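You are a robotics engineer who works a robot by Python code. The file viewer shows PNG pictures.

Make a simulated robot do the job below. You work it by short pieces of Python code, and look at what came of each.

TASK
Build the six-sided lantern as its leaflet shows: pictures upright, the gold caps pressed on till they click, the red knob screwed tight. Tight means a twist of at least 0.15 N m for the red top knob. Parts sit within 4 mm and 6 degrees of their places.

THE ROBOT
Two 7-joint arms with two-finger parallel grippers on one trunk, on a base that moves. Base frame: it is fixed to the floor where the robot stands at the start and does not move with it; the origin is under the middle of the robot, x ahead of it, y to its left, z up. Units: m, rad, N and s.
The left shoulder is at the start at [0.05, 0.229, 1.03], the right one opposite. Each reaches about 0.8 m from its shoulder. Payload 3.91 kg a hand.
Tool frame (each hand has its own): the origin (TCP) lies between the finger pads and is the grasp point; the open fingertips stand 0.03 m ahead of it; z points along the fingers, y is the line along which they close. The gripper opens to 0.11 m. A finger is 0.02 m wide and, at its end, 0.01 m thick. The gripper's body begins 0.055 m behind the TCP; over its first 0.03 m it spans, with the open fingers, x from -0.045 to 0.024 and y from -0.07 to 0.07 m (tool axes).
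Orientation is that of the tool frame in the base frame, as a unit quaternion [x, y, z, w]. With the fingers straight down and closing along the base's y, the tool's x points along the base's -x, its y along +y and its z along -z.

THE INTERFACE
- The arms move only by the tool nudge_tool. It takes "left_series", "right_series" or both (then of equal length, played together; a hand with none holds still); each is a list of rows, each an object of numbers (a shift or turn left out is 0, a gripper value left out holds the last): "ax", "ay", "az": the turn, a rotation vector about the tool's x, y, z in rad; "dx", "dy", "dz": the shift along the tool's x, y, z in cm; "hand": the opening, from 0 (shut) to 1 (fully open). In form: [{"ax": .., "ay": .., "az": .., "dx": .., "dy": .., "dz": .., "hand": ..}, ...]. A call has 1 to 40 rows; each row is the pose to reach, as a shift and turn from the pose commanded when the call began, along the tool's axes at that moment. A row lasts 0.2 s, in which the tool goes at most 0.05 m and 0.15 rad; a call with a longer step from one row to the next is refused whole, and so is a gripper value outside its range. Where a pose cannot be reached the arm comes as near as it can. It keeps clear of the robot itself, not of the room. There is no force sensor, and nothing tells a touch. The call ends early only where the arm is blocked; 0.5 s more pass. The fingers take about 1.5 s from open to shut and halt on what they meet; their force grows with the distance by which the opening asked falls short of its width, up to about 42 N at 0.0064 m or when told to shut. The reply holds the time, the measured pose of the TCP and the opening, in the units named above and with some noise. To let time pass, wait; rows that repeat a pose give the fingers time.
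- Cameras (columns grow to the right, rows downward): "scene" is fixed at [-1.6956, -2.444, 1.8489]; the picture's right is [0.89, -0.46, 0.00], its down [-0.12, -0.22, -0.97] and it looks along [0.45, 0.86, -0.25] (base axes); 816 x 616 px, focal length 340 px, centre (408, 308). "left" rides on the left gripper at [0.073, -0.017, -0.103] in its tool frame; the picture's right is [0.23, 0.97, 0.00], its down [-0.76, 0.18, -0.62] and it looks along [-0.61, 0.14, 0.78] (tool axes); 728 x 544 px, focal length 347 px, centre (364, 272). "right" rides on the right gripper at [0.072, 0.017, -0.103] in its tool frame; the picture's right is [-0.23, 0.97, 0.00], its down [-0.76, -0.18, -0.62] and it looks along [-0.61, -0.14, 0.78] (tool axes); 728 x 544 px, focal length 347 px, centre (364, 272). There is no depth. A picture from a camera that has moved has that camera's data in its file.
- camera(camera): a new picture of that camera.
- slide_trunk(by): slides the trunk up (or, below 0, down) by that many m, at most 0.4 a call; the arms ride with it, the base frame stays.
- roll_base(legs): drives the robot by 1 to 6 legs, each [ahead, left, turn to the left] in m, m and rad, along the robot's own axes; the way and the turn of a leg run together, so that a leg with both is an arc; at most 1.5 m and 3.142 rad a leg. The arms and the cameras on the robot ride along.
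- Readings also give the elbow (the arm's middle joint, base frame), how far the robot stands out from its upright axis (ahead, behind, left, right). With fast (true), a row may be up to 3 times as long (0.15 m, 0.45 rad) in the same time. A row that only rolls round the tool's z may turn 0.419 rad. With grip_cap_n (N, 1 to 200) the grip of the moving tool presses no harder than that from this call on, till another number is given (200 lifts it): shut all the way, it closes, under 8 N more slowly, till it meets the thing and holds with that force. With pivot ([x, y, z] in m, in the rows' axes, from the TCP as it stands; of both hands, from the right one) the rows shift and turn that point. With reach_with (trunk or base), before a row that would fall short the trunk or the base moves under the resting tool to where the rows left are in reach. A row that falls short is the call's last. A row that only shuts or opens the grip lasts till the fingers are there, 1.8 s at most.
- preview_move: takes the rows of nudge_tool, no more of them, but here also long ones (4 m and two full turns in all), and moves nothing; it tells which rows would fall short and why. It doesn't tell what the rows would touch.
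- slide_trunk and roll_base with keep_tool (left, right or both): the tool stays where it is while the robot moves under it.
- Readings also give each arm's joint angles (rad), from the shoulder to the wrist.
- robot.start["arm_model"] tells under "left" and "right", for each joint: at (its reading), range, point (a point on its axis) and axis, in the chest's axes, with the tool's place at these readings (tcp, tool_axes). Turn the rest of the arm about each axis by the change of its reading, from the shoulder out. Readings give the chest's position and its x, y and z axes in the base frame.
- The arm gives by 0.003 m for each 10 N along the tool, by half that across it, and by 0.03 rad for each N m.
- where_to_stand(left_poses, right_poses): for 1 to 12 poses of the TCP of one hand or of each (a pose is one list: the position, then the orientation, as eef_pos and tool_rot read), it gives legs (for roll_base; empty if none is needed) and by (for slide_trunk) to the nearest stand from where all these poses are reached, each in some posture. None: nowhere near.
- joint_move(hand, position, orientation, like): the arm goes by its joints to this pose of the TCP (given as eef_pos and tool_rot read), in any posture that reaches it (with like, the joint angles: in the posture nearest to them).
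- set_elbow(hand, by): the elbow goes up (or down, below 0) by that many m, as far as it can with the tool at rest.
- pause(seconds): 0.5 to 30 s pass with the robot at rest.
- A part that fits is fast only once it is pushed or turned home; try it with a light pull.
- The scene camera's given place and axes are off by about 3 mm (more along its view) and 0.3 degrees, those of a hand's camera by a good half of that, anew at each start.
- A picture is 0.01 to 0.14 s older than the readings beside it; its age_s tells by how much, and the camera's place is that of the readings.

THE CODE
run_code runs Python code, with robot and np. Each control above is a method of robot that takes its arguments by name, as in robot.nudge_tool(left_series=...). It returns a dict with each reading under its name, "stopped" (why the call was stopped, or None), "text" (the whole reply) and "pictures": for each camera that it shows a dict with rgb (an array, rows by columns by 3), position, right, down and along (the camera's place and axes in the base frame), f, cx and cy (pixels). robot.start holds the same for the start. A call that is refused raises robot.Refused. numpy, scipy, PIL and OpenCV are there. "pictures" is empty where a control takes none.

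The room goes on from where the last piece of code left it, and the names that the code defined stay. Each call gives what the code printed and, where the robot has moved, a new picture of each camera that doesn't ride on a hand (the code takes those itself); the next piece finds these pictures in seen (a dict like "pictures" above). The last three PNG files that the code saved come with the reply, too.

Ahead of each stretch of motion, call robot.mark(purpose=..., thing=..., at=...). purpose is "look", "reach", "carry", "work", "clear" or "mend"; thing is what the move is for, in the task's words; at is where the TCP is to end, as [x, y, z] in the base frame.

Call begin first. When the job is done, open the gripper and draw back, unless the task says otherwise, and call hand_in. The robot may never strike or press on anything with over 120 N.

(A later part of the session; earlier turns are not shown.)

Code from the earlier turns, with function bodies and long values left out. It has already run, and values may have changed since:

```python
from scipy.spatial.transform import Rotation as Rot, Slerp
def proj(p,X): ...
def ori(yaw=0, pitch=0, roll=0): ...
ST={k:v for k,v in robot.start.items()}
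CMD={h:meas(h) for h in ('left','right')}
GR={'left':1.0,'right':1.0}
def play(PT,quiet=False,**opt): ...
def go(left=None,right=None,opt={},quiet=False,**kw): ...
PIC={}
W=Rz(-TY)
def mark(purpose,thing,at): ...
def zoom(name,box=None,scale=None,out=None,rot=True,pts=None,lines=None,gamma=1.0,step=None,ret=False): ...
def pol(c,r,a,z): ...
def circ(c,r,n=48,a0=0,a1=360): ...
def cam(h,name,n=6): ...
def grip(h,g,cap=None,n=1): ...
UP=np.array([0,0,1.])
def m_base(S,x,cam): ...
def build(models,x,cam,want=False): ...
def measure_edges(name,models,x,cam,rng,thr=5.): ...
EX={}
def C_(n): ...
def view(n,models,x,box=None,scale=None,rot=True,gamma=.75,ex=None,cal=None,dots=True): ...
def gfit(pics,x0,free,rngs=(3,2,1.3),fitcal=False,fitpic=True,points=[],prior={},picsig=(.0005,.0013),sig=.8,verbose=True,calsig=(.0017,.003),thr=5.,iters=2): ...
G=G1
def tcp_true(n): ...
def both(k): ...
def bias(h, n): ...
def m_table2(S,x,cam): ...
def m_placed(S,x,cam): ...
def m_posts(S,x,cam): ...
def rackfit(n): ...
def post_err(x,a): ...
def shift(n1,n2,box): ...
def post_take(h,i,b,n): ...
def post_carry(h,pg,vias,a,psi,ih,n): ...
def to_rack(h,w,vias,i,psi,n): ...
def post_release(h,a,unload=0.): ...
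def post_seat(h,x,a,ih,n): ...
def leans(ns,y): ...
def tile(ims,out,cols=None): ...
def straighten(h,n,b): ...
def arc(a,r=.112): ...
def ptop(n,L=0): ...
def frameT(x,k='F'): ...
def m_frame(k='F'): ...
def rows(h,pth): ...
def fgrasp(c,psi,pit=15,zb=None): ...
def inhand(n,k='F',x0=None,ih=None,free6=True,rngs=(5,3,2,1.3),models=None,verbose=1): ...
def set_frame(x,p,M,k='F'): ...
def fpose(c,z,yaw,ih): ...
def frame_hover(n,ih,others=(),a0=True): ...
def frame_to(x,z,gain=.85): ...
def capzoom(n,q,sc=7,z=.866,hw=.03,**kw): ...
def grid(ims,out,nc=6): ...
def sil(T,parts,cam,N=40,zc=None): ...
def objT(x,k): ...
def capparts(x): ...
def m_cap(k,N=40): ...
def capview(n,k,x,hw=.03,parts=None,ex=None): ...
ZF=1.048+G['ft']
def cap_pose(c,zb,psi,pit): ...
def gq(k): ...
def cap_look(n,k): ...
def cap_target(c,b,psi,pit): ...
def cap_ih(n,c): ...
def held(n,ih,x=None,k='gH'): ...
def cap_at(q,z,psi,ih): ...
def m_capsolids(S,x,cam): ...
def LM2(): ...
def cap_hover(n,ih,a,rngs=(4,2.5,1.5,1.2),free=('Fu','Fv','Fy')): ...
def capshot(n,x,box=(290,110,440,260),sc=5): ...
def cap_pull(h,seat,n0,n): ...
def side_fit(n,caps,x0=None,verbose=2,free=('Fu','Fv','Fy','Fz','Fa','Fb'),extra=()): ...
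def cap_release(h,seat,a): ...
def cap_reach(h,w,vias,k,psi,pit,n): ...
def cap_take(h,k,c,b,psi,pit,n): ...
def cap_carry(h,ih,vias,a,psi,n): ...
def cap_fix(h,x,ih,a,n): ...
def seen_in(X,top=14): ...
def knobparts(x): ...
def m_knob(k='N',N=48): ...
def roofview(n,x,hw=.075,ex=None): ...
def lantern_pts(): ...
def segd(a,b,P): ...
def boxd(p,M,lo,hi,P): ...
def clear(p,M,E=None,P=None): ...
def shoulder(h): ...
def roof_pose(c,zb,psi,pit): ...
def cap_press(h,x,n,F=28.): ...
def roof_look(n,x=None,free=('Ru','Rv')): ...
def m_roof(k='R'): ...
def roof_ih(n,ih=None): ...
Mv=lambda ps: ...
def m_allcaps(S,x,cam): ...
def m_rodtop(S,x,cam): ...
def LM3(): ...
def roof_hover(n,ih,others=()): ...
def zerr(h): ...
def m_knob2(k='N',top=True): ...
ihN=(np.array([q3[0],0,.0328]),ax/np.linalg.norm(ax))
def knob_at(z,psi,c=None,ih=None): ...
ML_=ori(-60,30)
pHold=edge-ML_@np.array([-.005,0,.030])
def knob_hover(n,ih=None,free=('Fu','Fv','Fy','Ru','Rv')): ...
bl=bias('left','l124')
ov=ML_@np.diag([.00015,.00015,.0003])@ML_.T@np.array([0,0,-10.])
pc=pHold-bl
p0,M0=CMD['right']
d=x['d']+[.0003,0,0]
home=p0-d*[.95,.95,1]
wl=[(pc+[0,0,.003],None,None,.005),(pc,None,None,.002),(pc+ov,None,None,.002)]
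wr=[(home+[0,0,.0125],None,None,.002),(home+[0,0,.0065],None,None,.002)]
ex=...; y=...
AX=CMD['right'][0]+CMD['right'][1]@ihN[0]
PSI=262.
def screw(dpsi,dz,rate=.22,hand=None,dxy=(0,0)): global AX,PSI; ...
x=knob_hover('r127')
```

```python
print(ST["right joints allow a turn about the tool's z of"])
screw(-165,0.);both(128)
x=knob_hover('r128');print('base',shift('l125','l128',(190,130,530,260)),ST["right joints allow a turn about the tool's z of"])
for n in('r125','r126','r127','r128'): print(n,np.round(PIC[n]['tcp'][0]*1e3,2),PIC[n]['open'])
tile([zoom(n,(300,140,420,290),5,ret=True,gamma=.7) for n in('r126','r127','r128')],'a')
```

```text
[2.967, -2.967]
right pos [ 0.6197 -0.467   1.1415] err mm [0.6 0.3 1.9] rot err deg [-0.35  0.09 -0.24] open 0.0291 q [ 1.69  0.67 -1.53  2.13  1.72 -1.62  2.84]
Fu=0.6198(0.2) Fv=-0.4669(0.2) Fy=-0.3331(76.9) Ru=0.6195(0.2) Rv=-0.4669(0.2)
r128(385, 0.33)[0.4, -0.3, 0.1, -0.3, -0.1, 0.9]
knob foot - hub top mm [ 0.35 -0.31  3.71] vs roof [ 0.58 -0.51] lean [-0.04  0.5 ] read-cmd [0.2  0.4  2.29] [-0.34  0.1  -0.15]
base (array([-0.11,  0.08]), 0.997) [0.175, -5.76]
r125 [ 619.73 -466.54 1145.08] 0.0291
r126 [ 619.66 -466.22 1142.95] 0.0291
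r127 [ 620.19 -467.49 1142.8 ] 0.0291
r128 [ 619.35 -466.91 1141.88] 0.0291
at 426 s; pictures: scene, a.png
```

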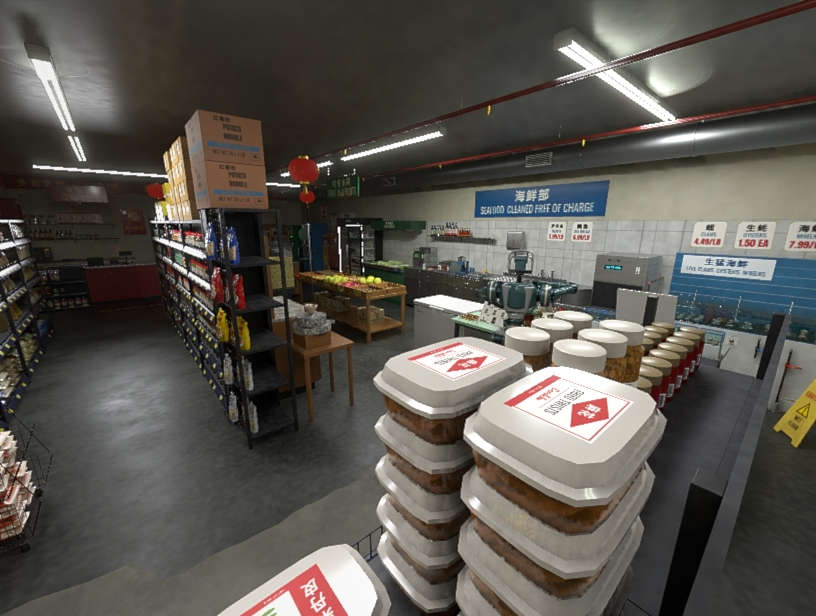

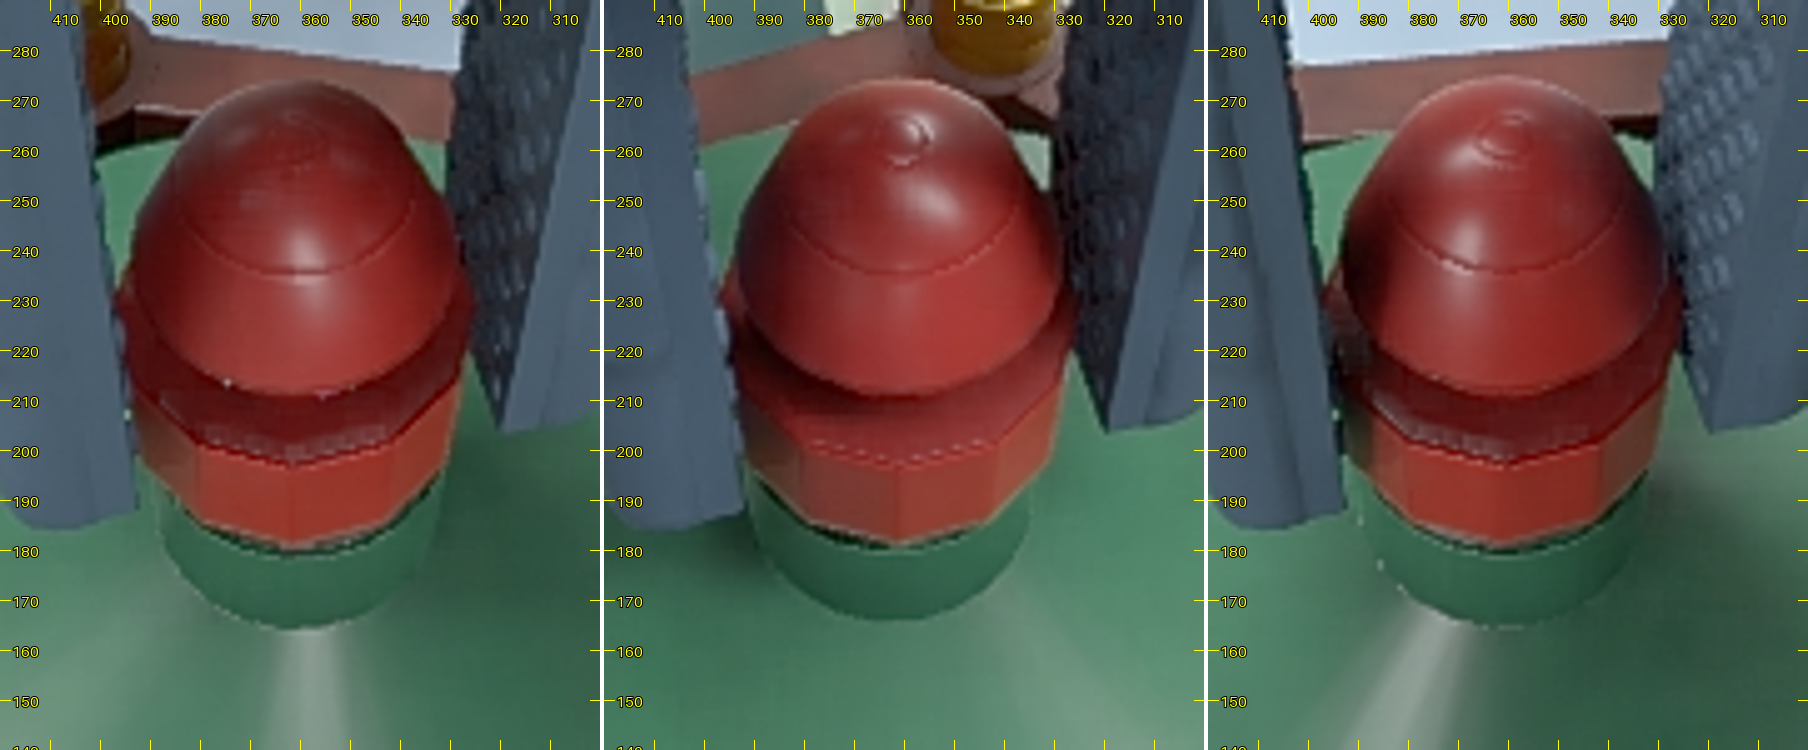

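```python
def knob_seen(n,x=None):
    """the knob's place in the tool frame, its height taken from the readings of the last stroke"""
    x=held(n,ihN,k='N');x['Na']=x['Nb']=0.;t,M=tcp_true(n) if n in EX else PIC[n]['tcp'];x['Ny']=np.degrees(np.arctan2(M[1,1],M[0,1]))%30+15
    y,_,_=gfit({n:[m_knob2()]},x,['Nu','Nv','Ny'],rngs=(4,2.5,1.5),fitpic=False,thr=3,verbose=0)
    q=M.T@(objT(y,'N')[0]-t);print('knob in tool',np.round(q*1e3,2),'flat angle off',round(y['Ny']-x['Ny'],1));return q,y
def regrip(back,dz,n):
    global ihN,AX
    screw_rows=None
    p,M=CMD['right'];AX=AX+[0,0,dz]
    play({'right':[(p+[0,0,dz],M,0.)]+[(p+[0,0,dz],M,.37)]*2},quiet=True)
    screw(back,0.,rate=.36,hand=.37);cam('right',n);x=knob_hover(n);q,y=knob_seen(n);assert abs(q[1])<.002 and abs(q[0])<.002
    return x,q,y
x,q,y=regrip(326,.0024,'r129')
tile([view('r129',[m_knob2()],y,(300,140,420,290),5,gamma=.7)],'a')
```

```text
right pos [ 0.6185 -0.4663  1.1419] err mm [-1.1  0.9 -0.1] rot err deg [-0.26 -0.22  0.1 ] open 0.0404 q [ 1.54  0.65 -1.36  2.13  1.66 -1.76 -2.84]
Fu=0.6199(0.2) Fv=-0.4670(0.1) Fy=-0.1544(73.8) Ru=0.6193(0.2) Rv=-0.4670(0.2)
r129(391, 0.3)[0.7, -0.7, 0.1, -0.5, -0.2, 0.2]
knob foot - hub top mm [-0.12  0.3   3.55] vs roof [0.25 0.17] lean [-0.23  0.45] read-cmd [-0.9   0.93 -0.04] [-0.23 -0.22  0.14]
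knob in tool [-1.72 -0.09 32.8 ] flat angle off 7.3
at 431 s; pictures: scene, a.png
```

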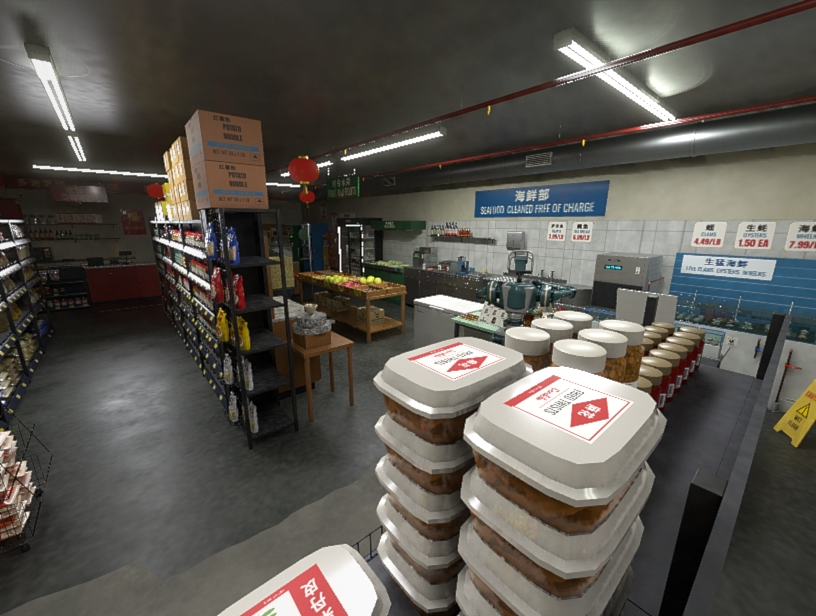

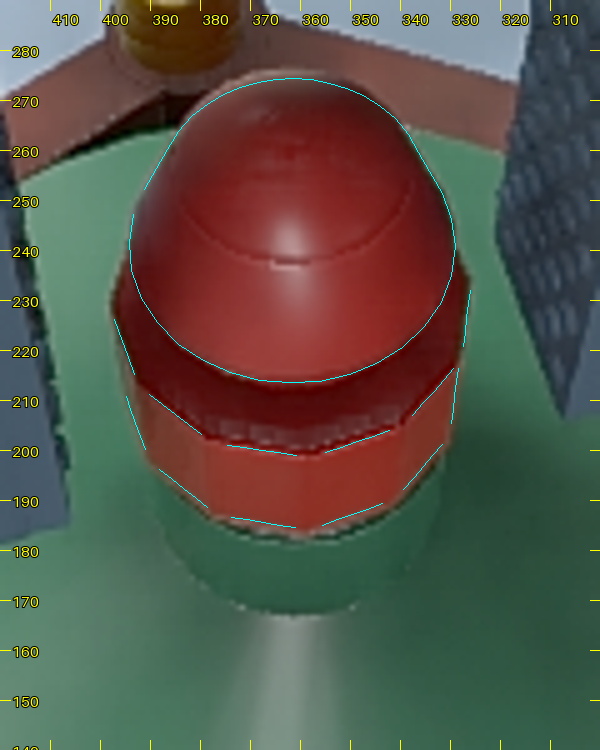

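```python
def reaxis(qx):
    global ihN,AX
    ihN=(np.array([qx,0,.0328]),np.array([0,0,-1.]));AX=CMD['right'][0]+CMD['right'][1]@ihN[0]
def stroke(dpsi,dz,n,rate=.25):
    screw(dpsi,dz,rate=rate);both(n);m='r%d'%n;x=knob_hover(m);q,y=knob_seen(m)
    t,M=PIC[m]['tcp'];e=np.degrees(Rot.from_matrix(M@PIC[m]['cmd'][1].T).as_rotvec())[2]
    fa=(y['Ny']-np.degrees(np.arctan2(M[1,1],M[0,1])))%30-15
    print('z',round(t[2]*1e3,2),'roll lag',round(e,2),'open',ST['right_opening'],'base',shift('l125','l%d'%n,(190,130,530,260)));return x,e,fa
reaxis(-.0013);grip('right',0,cap=14)
x,e,fa=stroke(-163,-.0013,130)
if abs(e)<.45 and abs(fa)<5 and ST['right_opening']<.0294: x,e,fa=stroke(-163,-.0008,131)
tile([zoom(n,(300,140,420,290),5,ret=True,gamma=.7) for n in('r130','r131') if n in PIC],'a')
```

```text
right opening 0.0291 t 432.2
right pos [ 0.6193 -0.4692  1.1416] err mm [-0.7  0.4  0.9] rot err deg [-0.25  0.07 -0.49] open 0.0287 q [ 1.58  0.67 -1.43  2.14  1.66 -1.7   0.01]
Fu=0.6195(0.2) Fv=-0.4674(0.1) Fy=0.0181(75.7) Ru=0.6193(0.2) Rv=-0.4672(0.1)
r130(450, 0.3)[-0.5, 0.4, 0.5, -0.9, -0.9, -0.1]
knob foot - hub top mm [-0.   -0.07  3.28] vs roof [0.43 0.06] lean [0.02 0.2 ] read-cmd [-0.42  0.64  0.64] [-0.25  0.06 -0.49]
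knob in tool [-1.73 -0.02 32.8 ] flat angle off 0.6
z 1141.33 roll lag -0.49 open 0.0287 base (array([-0.05,  0.28]), 0.996)
at 435 s; pictures: scene, a.png
```

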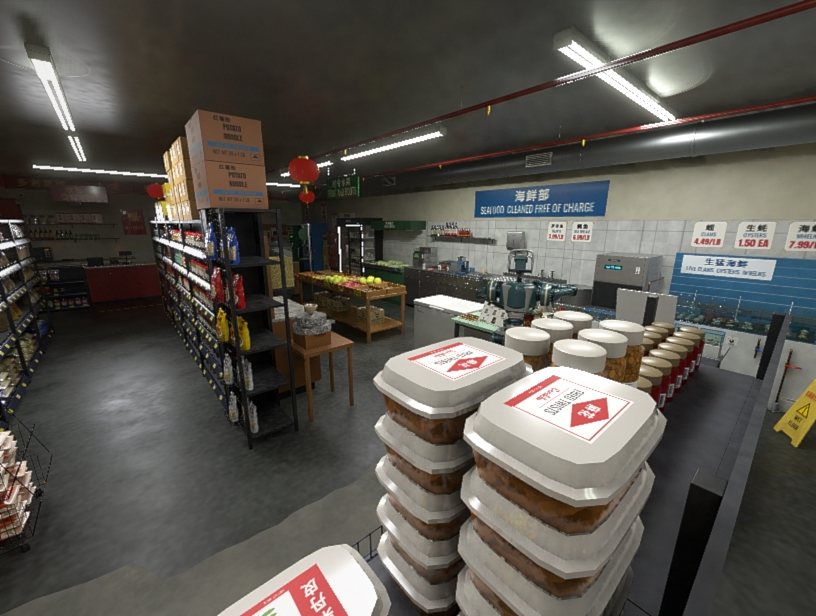

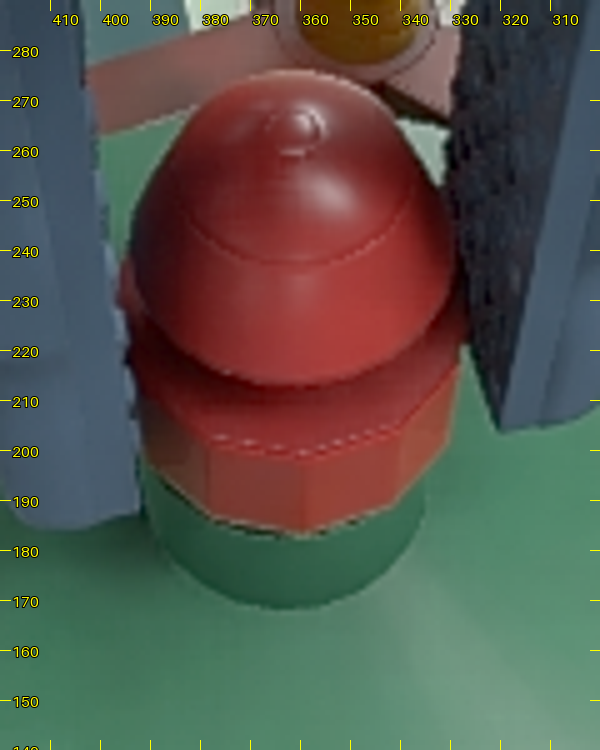

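```python
x,e,fa=stroke(-163,-.0006,131)
def unload():
    return float(np.clip((W@ST['right_eef_pos']-CMD['right'][0])[2]+.0002,0,.003))
assert e<.6 and abs(fa)<7
x,q,y=regrip(326,max(0,PIC['r131']['tcp'][0][2]-CMD['right'][0][2]),'r132')
reaxis(-.0013+(q[0]+.0017)*.7);grip('right',0,cap=14)
x,e,fa=stroke(-326,-.0017,133)
tile([zoom(n,(300,140,420,290),5,ret=True,gamma=.7) for n in('r131','r132','r133') if n in PIC],'a')
```

```text
right pos [ 0.6197 -0.4667  1.142 ] err mm [0.9 0.8 1.9] rot err deg [-0.25  0.03 -0.24] open 0.0287 q [ 1.67  0.66 -1.51  2.13  1.71 -1.64  2.85]
Fu=0.6199(0.2) Fv=-0.4669(0.2) Fy=-0.2868(74.4) Ru=0.6196(0.2) Rv=-0.4670(0.2)
r131(380, 0.32)[0.2, -0.8, 0.3, -0.1, -0.9, -0.8]
knob foot - hub top mm [ 0.4  -0.39  2.95] vs roof [ 0.52 -0.48] lean [0.15 0.32] read-cmd [0.69 0.73 1.49] [-0.29  0.08 -0.25]
knob in tool [-1.47  0.   32.8 ] flat angle off 5.3
z 1141.58 roll lag -0.25 open 0.0287 base (array([-0.06,  0.37]), 0.994)
right pos [ 0.6186 -0.4668  1.1407] err mm [-0.9  0.3 -0.9] rot err deg [-0.5  -0.12  0.26] open 0.0408 q [ 1.52  0.65 -1.35  2.13  1.64 -1.76 -2.84]
Fu=0.6199(0.2) Fv=-0.4669(0.1) Fy=-0.1073(72.0) Ru=0.6193(0.2) Rv=-0.4669(0.2)
r132(388, 0.3)[0.2, -0.9, -0.3, 0.5, -0.7, 0.4]
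knob foot - hub top mm [-0.28 -0.07  2.98] vs roof [ 0.08 -0.22] lean [-0.1   0.47] read-cmd [-0.51  0.66 -0.31] [-0.5  -0.11  0.34]
Traceback (most recent call last):
  File "code165", line 11, in regrip
    screw(back,0.,rate=.36,hand=.37);cam('right',n);x=knob_hover(n);q,y=knob_seen(n);assert abs(q[1])<.002 and abs(q[0])<.002
                                                                        ~~~~~~~~~^^^
  File "code165", line 4, in knob_seen
    y,_,_=gfit({n:[m_knob2()]},x,['Nu','Nv','Ny'],rngs=(4,2.5,1.5),fitpic=False,thr=3,verbose=0)
          ~~~~^^^^^^^^^^^^^^^^^^^^^^^^^^^^^^^^^^^^^^^^^^^^^^^^^^^^^^^^^^^^^^^^^^^^^^^^^^^^^^^^^^
  File "code26", line 40, in gfit
    X=X3(x);rf=lambda c,X:((proj(c,X)-pt)*nn).sum(1);r=rf(cm,X);J=np.zeros((len(r),N))
  File "code26", line 35, in X3
    a=[np.vstack(build(pics[n],y,cm).c)[e[0]]] if e else []
       ~~~~~~~~~~~~~~~~~~~~~~~~~~~~~~~~^^^^^^
IndexError: index 90 is out of bounds for axis 0 with size 90
at 443 s; pictures: scene
```

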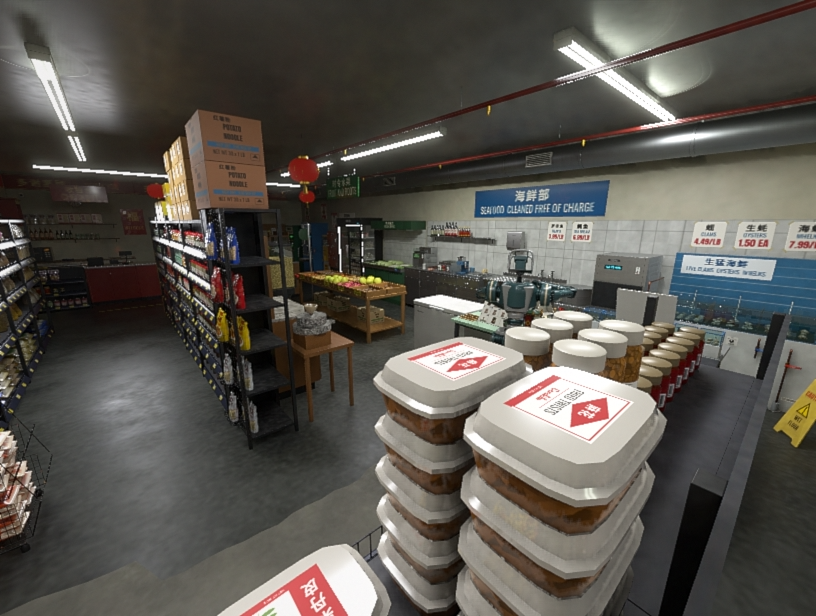

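```python
def m_knob2(k='N',top=True):
    def f(S,x,cam):
        T=objT(x,k);F=lambda X:np.array(X)@T[1].T+T[0];R=x['nR'];P=[pol((0,0),R,x[k+'y']+30*i,0) for i in range(12)]
        for i in range(12):
            for z in(0,x['nh']): S.seg(F(P[i]+[0,0,z]),F(P[(i+1)%12]+[0,0,z]),5,'knob',.15)
        S.curve(sil(T,[[(x['nr2'],x['nz2']),(x['nr3'],x['nz3']),(x['nr4'],x['nz4'])]],cam,40),'dome')
        if S.want: S.solid(np.array(P)*.985,.0002,x['nh']-.0002,T);S.solid(circ((0,0,0),x['nr2']*.93,12,0,330),x['nh'],x['nz2'],T)
    return f
HT=ZF+G['Rz2'];rowsN=[]
for n in ['r124','r125','r126','r127','r128','r129','r130','r131','r132']:
    x=held(n,ihN,k='N');x['Na']=x['Nb']=0.;t,M=tcp_true(n);x['Ny']=np.degrees(np.arctan2(M[1,1],M[0,1]))%30+15+2
    y,_,_=gfit({n:[m_knob2()]},x,['Nu','Nv','Ny'],rngs=(4,2.5,1.5),fitpic=False,thr=3,verbose=0)
    q=M.T@(objT(y,'N')[0]-t)
    y2=dict(y);y2,_,_=gfit({n:[m_knob2()]},y2,['Nu','Nv','Nz','Ny'],rngs=(2.5,1.5,1.2),fitpic=False,thr=3,verbose=0,prior=dict(Nu=(.6197,.00005),Nv=(-.4671,.00005)))
    print(n,'psi',round(np.degrees(np.arctan2(-M[1,0],-M[0,0]))),'in tool',np.round(q*1e3,2),'flat',round((y['Ny']-np.degrees(np.arctan2(M[1,1],M[0,1])))%30-15,1),'| on axis: gap',round((y2['Nz']-HT)*1e3,2),np.round([(y2['Nu']-.6197)*1e3,(y2['Nv']+.4671)*1e3],2),'tcp z',round(PIC[n]['tcp'][0][2]*1e3,2),round(t[2]*1e3,2))
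tile([zoom(n,(322,155,402,285),4.6,ret=True,gamma=.7) for n in('r126','r128','r129','r131','r132')],'a')
```

```text
r124 psi -98 in tool [-0.62 -0.1  32.8 ] flat 1.6 | on axis: gap 12.23 [-0.01  0.01] tcp z 1152.89 1152.63
r125 psi -98 in tool [-0.64 -0.09 32.8 ] flat 1.3 | on axis: gap 7.4 [-0.01  0.  ] tcp z 1145.08 1144.83
r126 psi -98 in tool [-0.77  0.03 32.8 ] flat 3.4 | on axis: gap 5.89 [ 0.01 -0.  ] tcp z 1142.95 1143.09
r127 psi 112 in tool [-0.98 -0.05 32.8 ] flat 1.4 | on axis: gap 5.05 [0.01 0.  ] tcp z 1142.8 1142.42
r128 psi -53 in tool [-0.88 -0.07 32.8 ] flat 1.2 | on axis: gap 4.57 [0.01 0.  ] tcp z 1141.88 1141.63
r129 psi -87 in tool [-1.74 -0.08 32.8 ] flat 6.6 | on axis: gap 4.92 [ 0.   -0.01] tcp z 1141.94 1141.47
r130 psi 109 in tool [-1.76 -0.02 32.8 ] flat 0.7 | on axis: gap 4.02 [-0. -0.] tcp z 1141.33 1141.2
r131 psi -53 in tool [-1.48  0.01 32.8 ] flat 5.1 | on axis: gap 3.95 [0.02 0.  ] tcp z 1141.58 1140.86
r132 psi -87 in tool [-1.62  0.14 32.8 ] flat 9.3 | on axis: gap 3.81 [-0.01 -0.  ] tcp z 1141.27 1140.88
at 443 s; pictures: a.png
```

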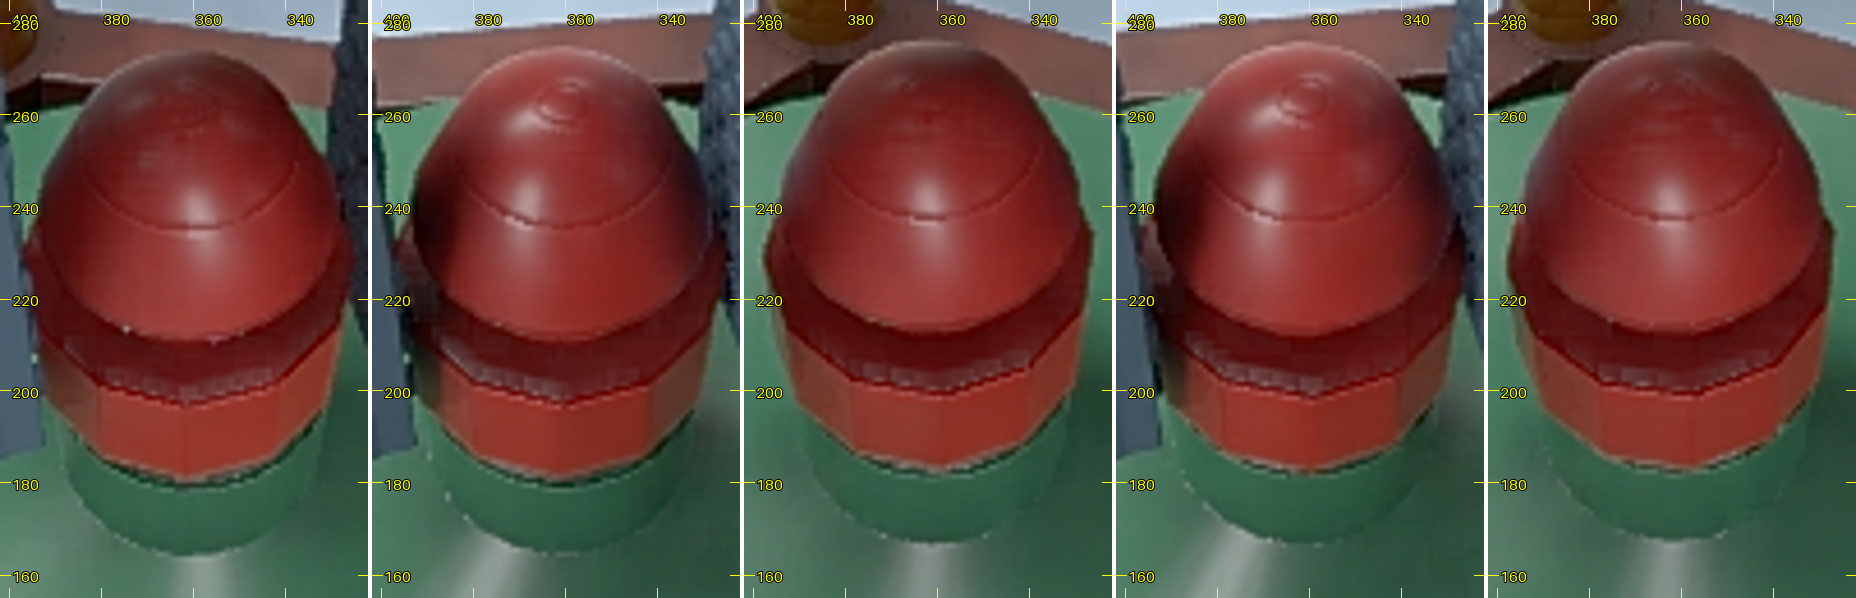

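```python
def knob_seen(n):
    x=held(n,ihN,k='N');x['Na']=x['Nb']=0.;t,M=tcp_true(n);ya=np.degrees(np.arctan2(M[1,1],M[0,1]));best_=None
    for d0 in(3,13,-7):
        x['Ny']=ya%30+15+d0
        y,_,_=gfit({n:[m_knob2()]},x,['Nu','Nv','Ny'],rngs=(4,2.5,1.5),fitpic=False,thr=3,verbose=0)
        I,pt,nn=measure_edges(n,[m_knob2()],y,C_(n),1.5,3);X=np.vstack(build([m_knob2()],y,C_(n)).c)[I];r=((proj(C_(n),X)-pt)*nn).sum(1);sc=np.exp(-(r/.5)**2).sum()
        if best_ is None or sc>best_[0]: best_=(sc,y)
    y=best_[1];q=M.T@(objT(y,'N')[0]-t)
    y2,_,_=gfit({n:[m_knob2()]},y,['Nu','Nv','Nz','Ny'],rngs=(2.5,1.5,1.2),fitpic=False,thr=3,verbose=0,prior=dict(Nu=(.6197,.00005),Nv=(-.4671,.00005)))
    print('knob in tool',np.round(q*1e3,2),'flat',round((y['Ny']-ya)%30-15,1),'gap',round((y2['Nz']-HT)*1e3,2));y['gap_']=y2['Nz']-HT;return q,y
reaxis(-.0012);grip('right',0,cap=14)
x,e,fa=stroke(-329,-.0015,133)
tile([zoom(n,(322,155,402,285),4.6,ret=True,gamma=.7) for n in('r128','r131','r133')],'a')
```

```text
right opening 0.0272 t 444.8
right pos [ 0.6191 -0.4664  1.1398] err mm [ 0.2  0.9 -0.3] rot err deg [-0.12  0.22 -0.33] open 0.0271 q [ 1.66  0.67 -1.5   2.14  1.69 -1.64  2.9 ]
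Fu=0.6200(0.2) Fv=-0.4672(0.2) Fy=-0.1645(78.4) Ru=0.6194(0.2) Rv=-0.4668(0.2)
r133(396, 0.35)[0.7, 0.2, 0.3, -1.4, -1.2, 0.3]
knob foot - hub top mm [ 0.47 -0.69  2.13] vs roof [ 0.74 -0.94] lean [0.19 0.19] read-cmd [-0.01  0.99  0.01] [-0.1   0.17 -0.29]
knob in tool [-0.65  0.12 32.8 ] flat 8.3 gap 2.49
z 1140.08 roll lag -0.29 open 0.0271 base (array([-0.  ,  0.49]), 0.993)
at 450 s; pictures: scene, a.png
```

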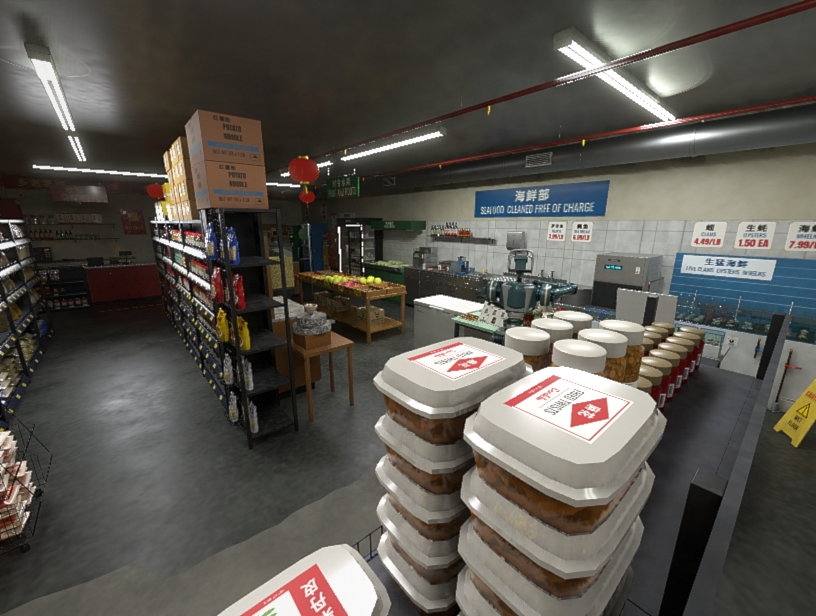

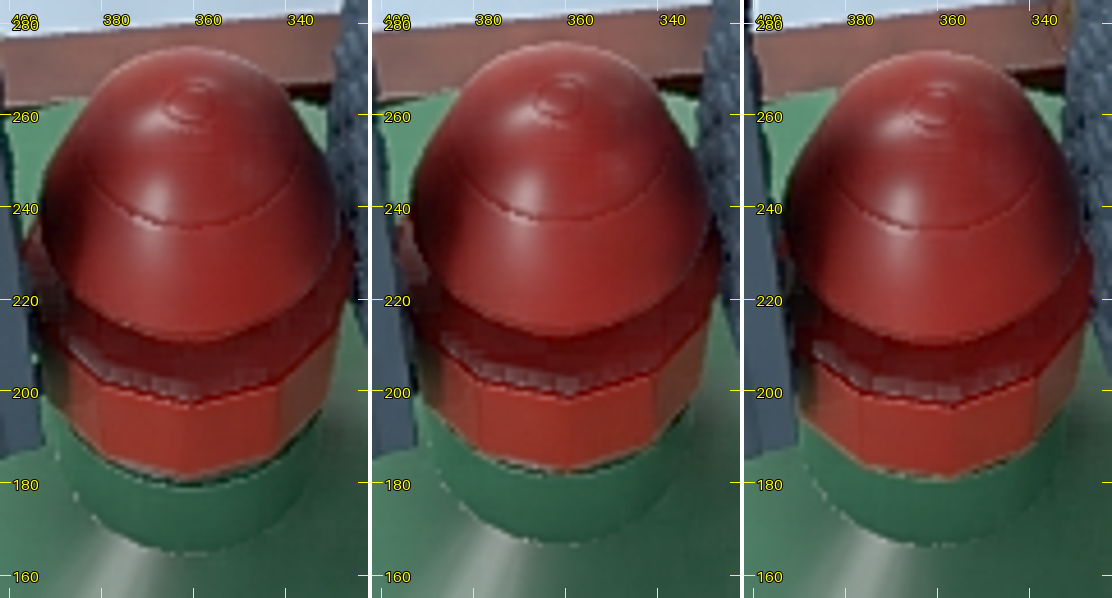

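```python
def cycle(n,back,fwd,dz=-.0014):
    global x,q,y
    x,q,y=regrip(back,max(0,PIC['r%d'%(n-1)]['tcp'][0][2]-CMD['right'][0][2]+.0002),'r%d'%n)
    reaxis(-.0010+(q[0]+.0014)*.6);grip('right',0,cap=14)
    return stroke(-fwd,dz,n+1)
x,e,fa=cycle(134,332,332)
tile([zoom(n,(322,155,402,285),4.6,ret=True,gamma=.7) for n in('r133','r134','r135')],'a')
```

```text
right pos [ 0.6189 -0.4671  1.1397] err mm [-0.6  0.1 -0.6] rot err deg [-0.26 -0.23  0.12] open 0.0403 q [ 1.52  0.65 -1.35  2.14  1.63 -1.76 -2.89]
Fu=0.6199(0.2) Fv=-0.4669(0.1) Fy=-0.1299(74.7) Ru=0.6194(0.2) Rv=-0.4669(0.1)
r134(418, 0.31)[-0.1, -0.5, -0.5, -0.0, -0.1, -0.2]
knob foot - hub top mm [-0.54 -0.29  2.19] vs roof [-0.22 -0.5 ] lean [-0.26  0.27] read-cmd [-0.55  0.47 -0.25] [-0.27 -0.27  0.22]
knob in tool [-1.23  0.56 32.8 ] flat 6.0 gap 2.63
right opening 0.0291 t 456.1
right pos [ 0.6199 -0.4675  1.1382] err mm [ 0.8 -0.2 -0.7] rot err deg [-0.41  0.01 -0.33] open 0.029 q [ 1.65  0.67 -1.5   2.13  1.69 -1.64  2.9 ]
Fu=0.6200(0.2) Fv=-0.4669(0.2) Fy=-0.2991(74.5) Ru=0.6196(0.2) Rv=-0.4669(0.2)
r135(383, 0.32)[0.2, -0.2, -0.4, 0.0, -1.0, -2.1]
knob foot - hub top mm [ 0.6  -0.51  0.41] vs roof [ 0.66 -0.71] lean [0.1  0.42] read-cmd [ 0.82  0.28 -0.69] [-0.38 -0.01 -0.29]
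knob in tool [-0.92  0.   32.8 ] flat 7.6 gap 2.27
z 1138.19 roll lag -0.29 open 0.029 base (array([0.09, 0.66]), 0.991)
at 461 s; pictures: scene, a.png
```

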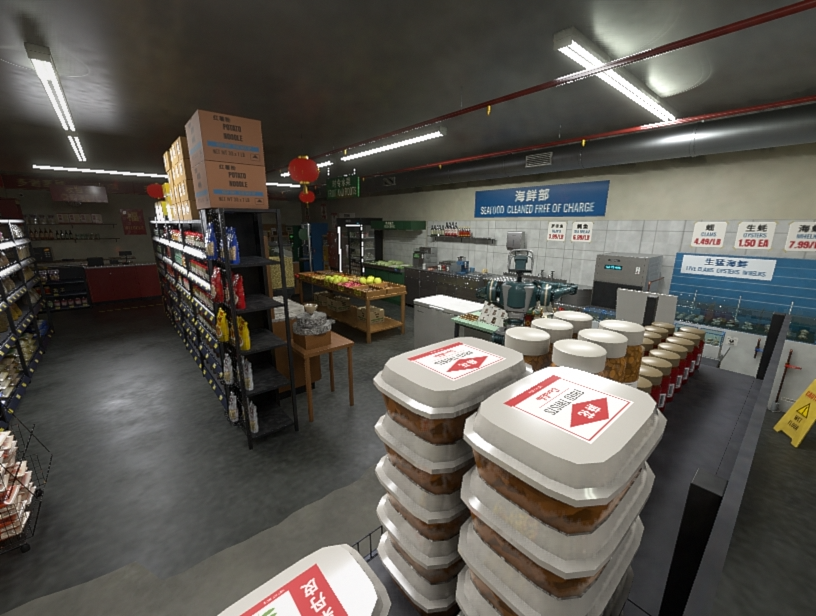

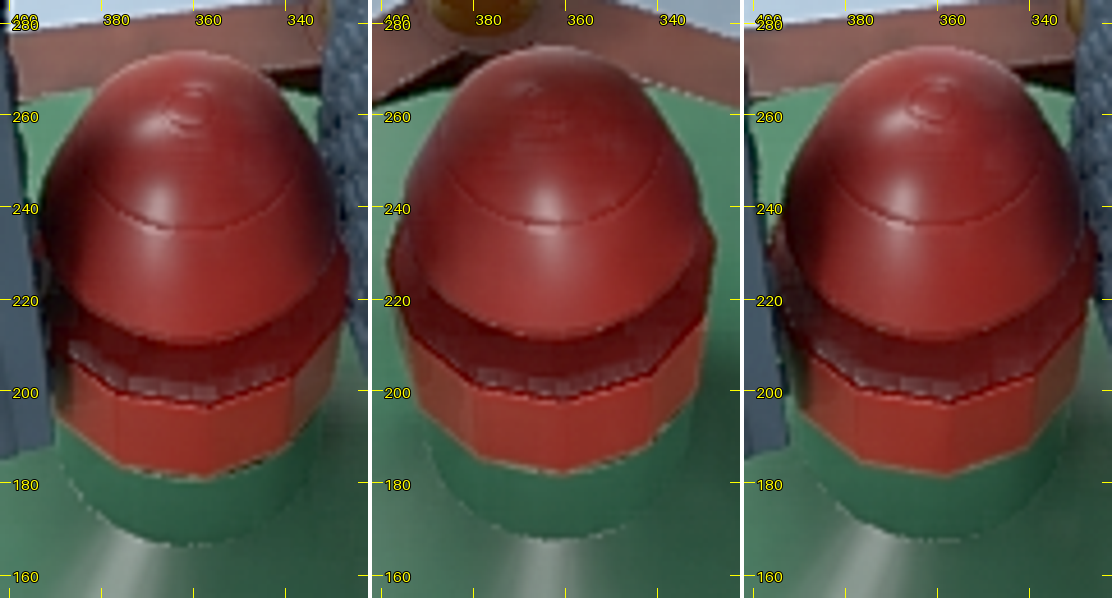

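```python
x,e,fa=cycle(136,332,166,-.0008)
f0=(y['Ny']-np.degrees(np.arctan2(tcp_true('r136')[1][1,1],tcp_true('r136')[1][0,1])))%30-15;print('flat before',f0,'after',fa)
ims=['r136','r137']
if e<.45 and abs((fa-f0+15)%30-15)<5: x,e,fa=stroke(-166,-.0006,138);ims.append('r138')
tile([zoom(n,(322,155,402,285),4.6,ret=True,gamma=.7) for n in ims],'a')
```

```text
right pos [ 0.6212 -0.4668  1.1385] err mm [ 1.7  0.4 -0.4] rot err deg [-0.26 -0.23 -0.2 ] open 0.0409 q [ 1.52  0.65 -1.36  2.14  1.63 -1.74 -2.89]
Fu=0.6201(0.2) Fv=-0.4671(0.2) Fy=-0.0605(75.3) Ru=0.6196(0.2) Rv=-0.4671(0.2)
r136(397, 0.34)[-0.6, -0.5, -0.1, -0.1, -0.9, -0.3]
knob foot - hub top mm [ 0.73 -0.02  0.23] vs roof [ 0.82 -0.05] lean [-0.2   0.18] read-cmd [ 1.42  0.46 -0.54] [-0.18 -0.25 -0.15]
knob in tool [-1.71 -0.57 32.8 ] flat 5.8 gap 1.57
right opening 0.0289 t 467.6
right pos [ 0.6213 -0.4674  1.138 ] err mm [ 1.3  2.  -0.1] rot err deg [-0.4  -0.11  0.13] open 0.0292 q [ 1.59  0.67 -1.43  2.14  1.66 -1.7   0.  ]
Fu=0.6196(0.2) Fv=-0.4673(0.1) Fy=-0.2094(75.3) Ru=0.6195(0.2) Rv=-0.4671(0.1)
r137(439, 0.32)[0.8, -0.2, -0.2, -1.4, -0.0, 0.5]
knob foot - hub top mm [0.28 0.29 0.05] vs roof [0.52 0.29] lean [-0.11  0.35] read-cmd [ 1.07  1.95 -0.29] [-0.43 -0.14  0.11]
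knob in tool [-1.36 -0.07 32.8 ] flat -10.2 gap 0.85
z 1137.8 roll lag 0.11 open 0.0292 base (array([0.06, 0.7 ]), 0.995)
flat before 5.811064374507659 after -10.182038299321619
at 471 s; pictures: scene, a.png
```

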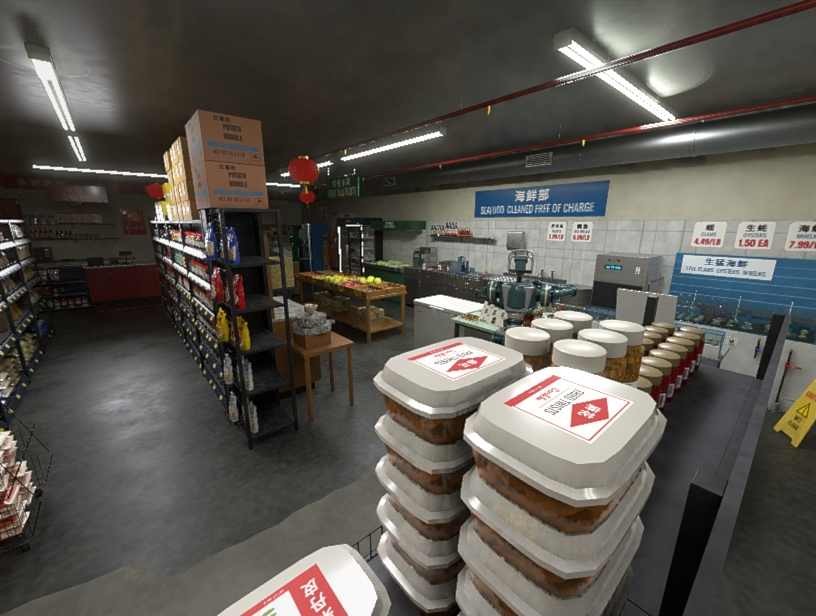

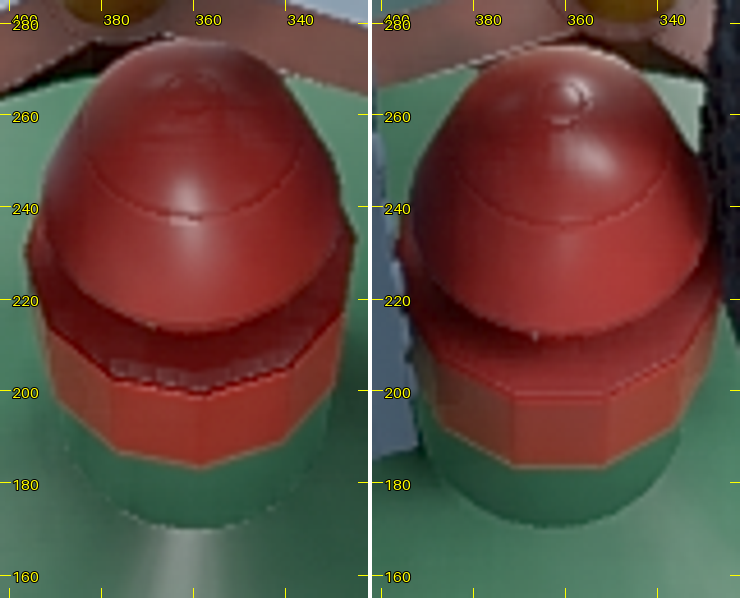

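```python
def roll_of(n):
    t,M=PIC[n]['tcp'];return np.degrees(Rot.from_matrix(M@PIC[n]['cmd'][1].T).as_rotvec())
cam('right','r138',14);q0=list(ST['right_joint angles'])
mark('clear','red knob',CMD['right'][0]+[0,0,.05]);grip('right',.37);cam('right','r139',14)
print(roll_of('r138'),roll_of('r139'),PIC['r138']['tcp'][0]*1e3,PIC['r139']['tcp'][0]*1e3,q0,ST['right_joint angles'])
for n in('r138','r139'):
    x=knob_hover(n);t,M=tcp_true(n);q,y=knob_seen(n);print(n,'true yaw',np.degrees(np.arctan2(-M[1,0],-M[0,0])),'knob yaw mod 30',y['Ny']%30)
for box in[(20,20,200,200),(540,20,720,200),(230,5,500,110)]: print(box,shift('r138','r139',box))
tile([zoom(n,(0,0,728,380),1.3,ret=True,gamma=.8) for n in('r138','r139')],'a')
```

```text
right opening 0.04 t 471.2
[-0.4261 -0.135   0.1117] [-0.428  -0.1371  0.1034] [ 621.0804 -467.5249 1137.7995] [ 620.7857 -467.4873 1137.8986] [1.588, 0.667, -1.429, 2.14, 1.665, -1.698, 0.002] [1.588, 0.667, -1.429, 2.14, 1.665, -1.698, 0.002]
Fu=0.6196(0.2) Fv=-0.4673(0.1) Fy=-0.2075(75.2) Ru=0.6194(0.2) Rv=-0.4671(0.1)
r138(438, 0.31)[0.8, -0.2, -0.2, -1.4, -0.0, 0.5]
knob foot - hub top mm [0.27 0.28 0.05] vs roof [0.52 0.29] lean [-0.11  0.35] read-cmd [ 1.07  1.95 -0.29] [-0.43 -0.14  0.11]
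knob in tool [-1.36 -0.07 32.8 ] flat -10.1 gap 0.86
r138 true yaw 110.08934705040365 knob yaw mod 30 24.98192758262522
Fu=0.6195(0.2) Fv=-0.4673(0.1) Fy=-0.1647(72.0) Ru=0.6194(0.2) Rv=-0.4671(0.1)
r139(449, 0.29)[0.8, -0.1, -0.4, -1.3, -0.3, 1.1]
knob foot - hub top mm [-0.02  0.26  0.29] vs roof [0.23 0.3 ] lean [-0.1   0.36] read-cmd [ 0.78  1.98 -0.19] [-0.43 -0.14  0.1 ]
knob in tool [-1.1 -0.2 32.8] flat -11.6 gap 0.88
r139 true yaw 110.04377104333352 knob yaw mod 30 23.41655955038792
(20, 20, 200, 200) (array([-0.17,  0.07]), 0.996)
(540, 20, 720, 200) (array([-0.25, -0.3 ]), 0.994)
(230, 5, 500, 110) (array([-0.5 , -0.18]), 0.991)
at 471 s; pictures: scene, a.png
```

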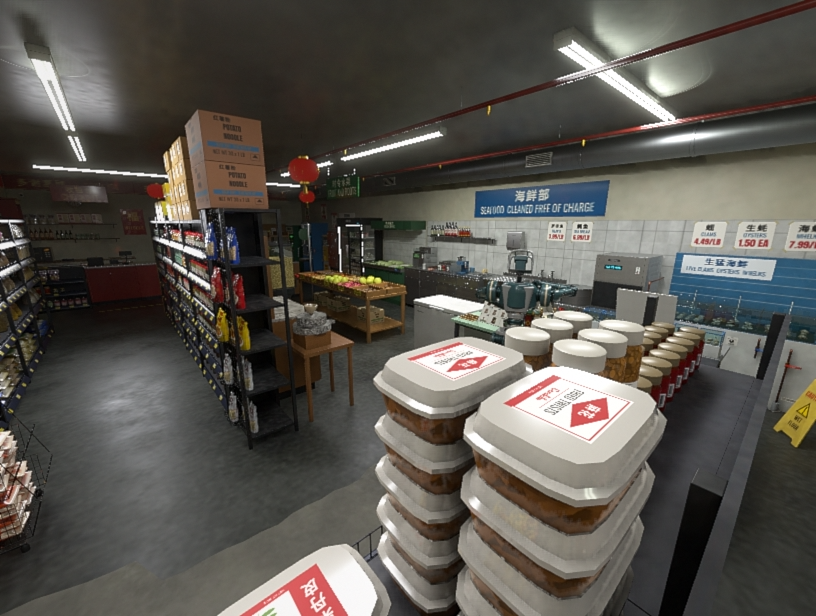

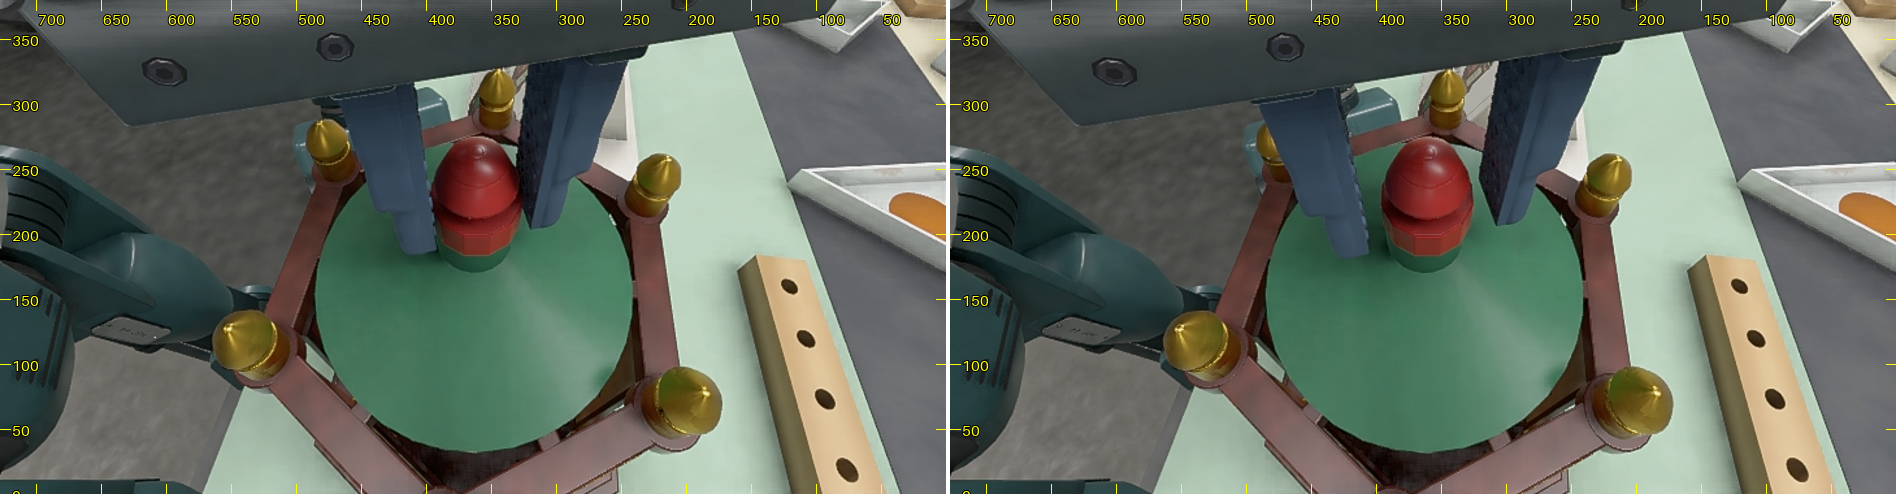

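```python
mark('work','red knob',CMD['right'][0])
reaxis(-.0009);grip('right',0,cap=22);cam('right','r140',10)
def knob_yaw(n):
    x=knob_hover(n);q,y=knob_seen(n);print(n,'knob yaw mod 30:',round(y['Ny']%30,1),'roll',np.round(roll_of(n),2),'open',PIC[n]['open']);return y['Ny']%30
knob_yaw('r140')
screw(-20,0.,rate=.08);both(141);knob_yaw('r141');print('base',shift('l137','l141',(190,130,530,260)))
tile([zoom(n,(322,155,402,285),4.6,ret=True,gamma=.7) for n in('r139','r140','r141')],'a')
```

```text
right opening 0.0292 t 472.2
Fu=0.6195(0.2) Fv=-0.4674(0.1) Fy=-0.0998(76.4) Ru=0.6194(0.2) Rv=-0.4672(0.1)
r140(447, 0.31)[1.0, -0.1, -0.3, -1.2, -0.1, 0.6]
knob foot - hub top mm [ 0.04  0.51 -0.07] vs roof [0.39 0.57] lean [-0.17  0.31] read-cmd [ 0.87  2.51 -0.47] [-0.37 -0.2   0.1 ]
knob in tool [-0.87 -0.11 32.8 ] flat -8.4 gap 0.76
r140 knob yaw mod 30: 26.7 roll [-0.37 -0.2   0.1 ] open 0.0292
right pos [ 0.621  -0.4675  1.1377] err mm [ 1.3  2.1 -0.4] rot err deg [-0.43 -0.2   0.07] open 0.0274 q [ 1.59  0.67 -1.43  2.14  1.66 -1.7   0.35]
Fu=0.6197(0.2) Fv=-0.4670(0.1) Fy=-0.0989(77.8) Ru=0.6195(0.2) Rv=-0.4669(0.2)
r141(415, 0.29)[0.5, 0.3, -0.3, -0.0, 1.4, 0.6]
knob foot - hub top mm [0.55 0.26 0.  ] vs roof [0.71 0.05] lean [-0.06  0.39] read-cmd [ 1.16  1.79 -0.62] [-0.41 -0.14  0.13]
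knob in tool [-1.45 -0.12 32.8 ] flat 7.2 gap 1.52
r141 knob yaw mod 30: 22.4 roll [-0.41 -0.14  0.13] open 0.0274
base (array([0.08, 0.04]), 0.998)
at 474 s; pictures: scene, a.png
```

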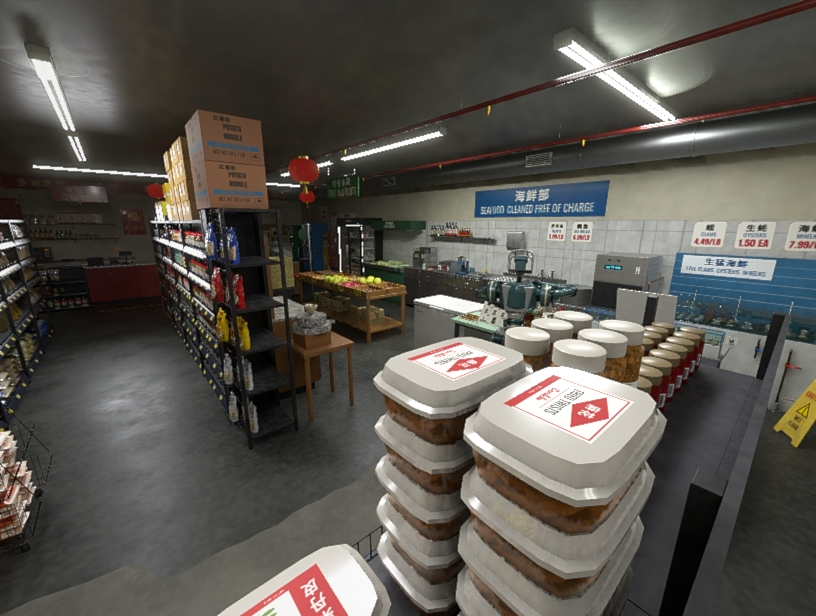

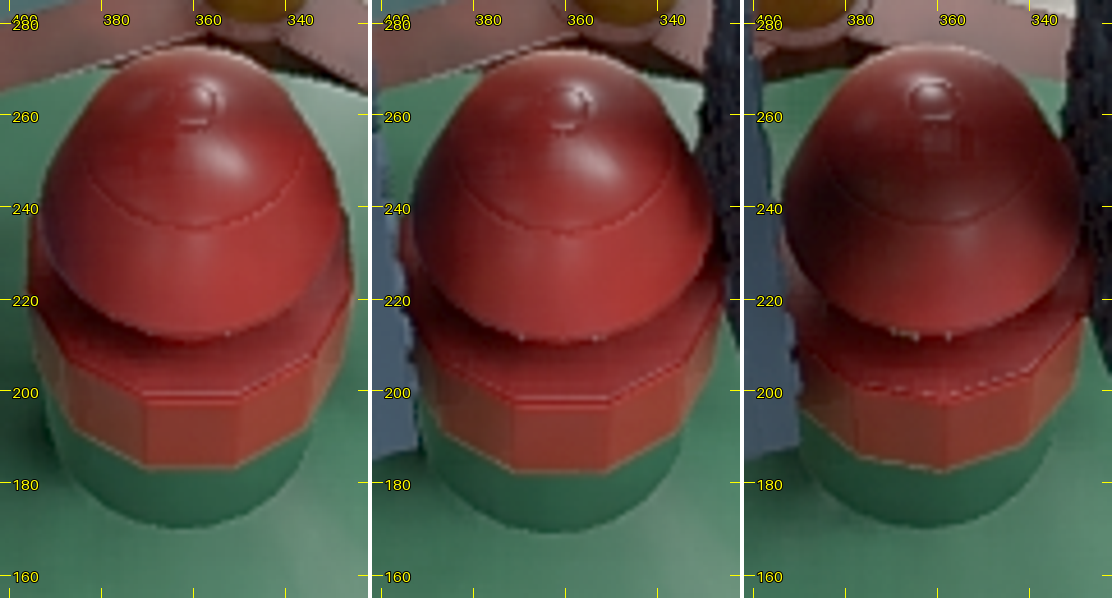

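```python
pts=[]
for d in(2,5,8,10.5,12):
    M=ori(PSI-d,0);pts.append((AX-M@ihN[0],M,0.))
play({'right':pts},grip_cap_n=18);PSI-=12
both(142);knob_yaw('r142');print('base',shift('l137','l142',(190,130,530,260)))
tile([zoom(n,(322,155,402,285),4.6,ret=True,gamma=.7) for n in('r140','r141','r142')],'a')
```

```text
right pos [ 0.6208 -0.4673  1.1377] err mm [ 1.3  2.2 -0.4] rot err deg [-0.39 -0.25  0.62] open 0.0274 q [ 1.59  0.67 -1.43  2.14  1.66 -1.69  0.55]
Fu=0.6196(0.2) Fv=-0.4671(0.2) Fy=-0.2282(77.4) Ru=0.6195(0.2) Rv=-0.4669(0.2)
r142(362, 0.3)[0.4, 0.2, -0.3, 1.0, 1.7, 0.8]
knob foot - hub top mm [0.73 0.47 0.18] vs roof [0.96 0.31] lean [-0.09  0.31] read-cmd [ 1.26  2.04 -0.22] [-0.31 -0.21  0.67]
knob in tool [-1.17 -0.11 32.8 ] flat 6.8 gap 1.9
r142 knob yaw mod 30: 10.5 roll [-0.31 -0.21  0.67] open 0.0274
base (array([ 0.02, -0.03]), 0.999)
at 475 s; pictures: scene, a.png
```

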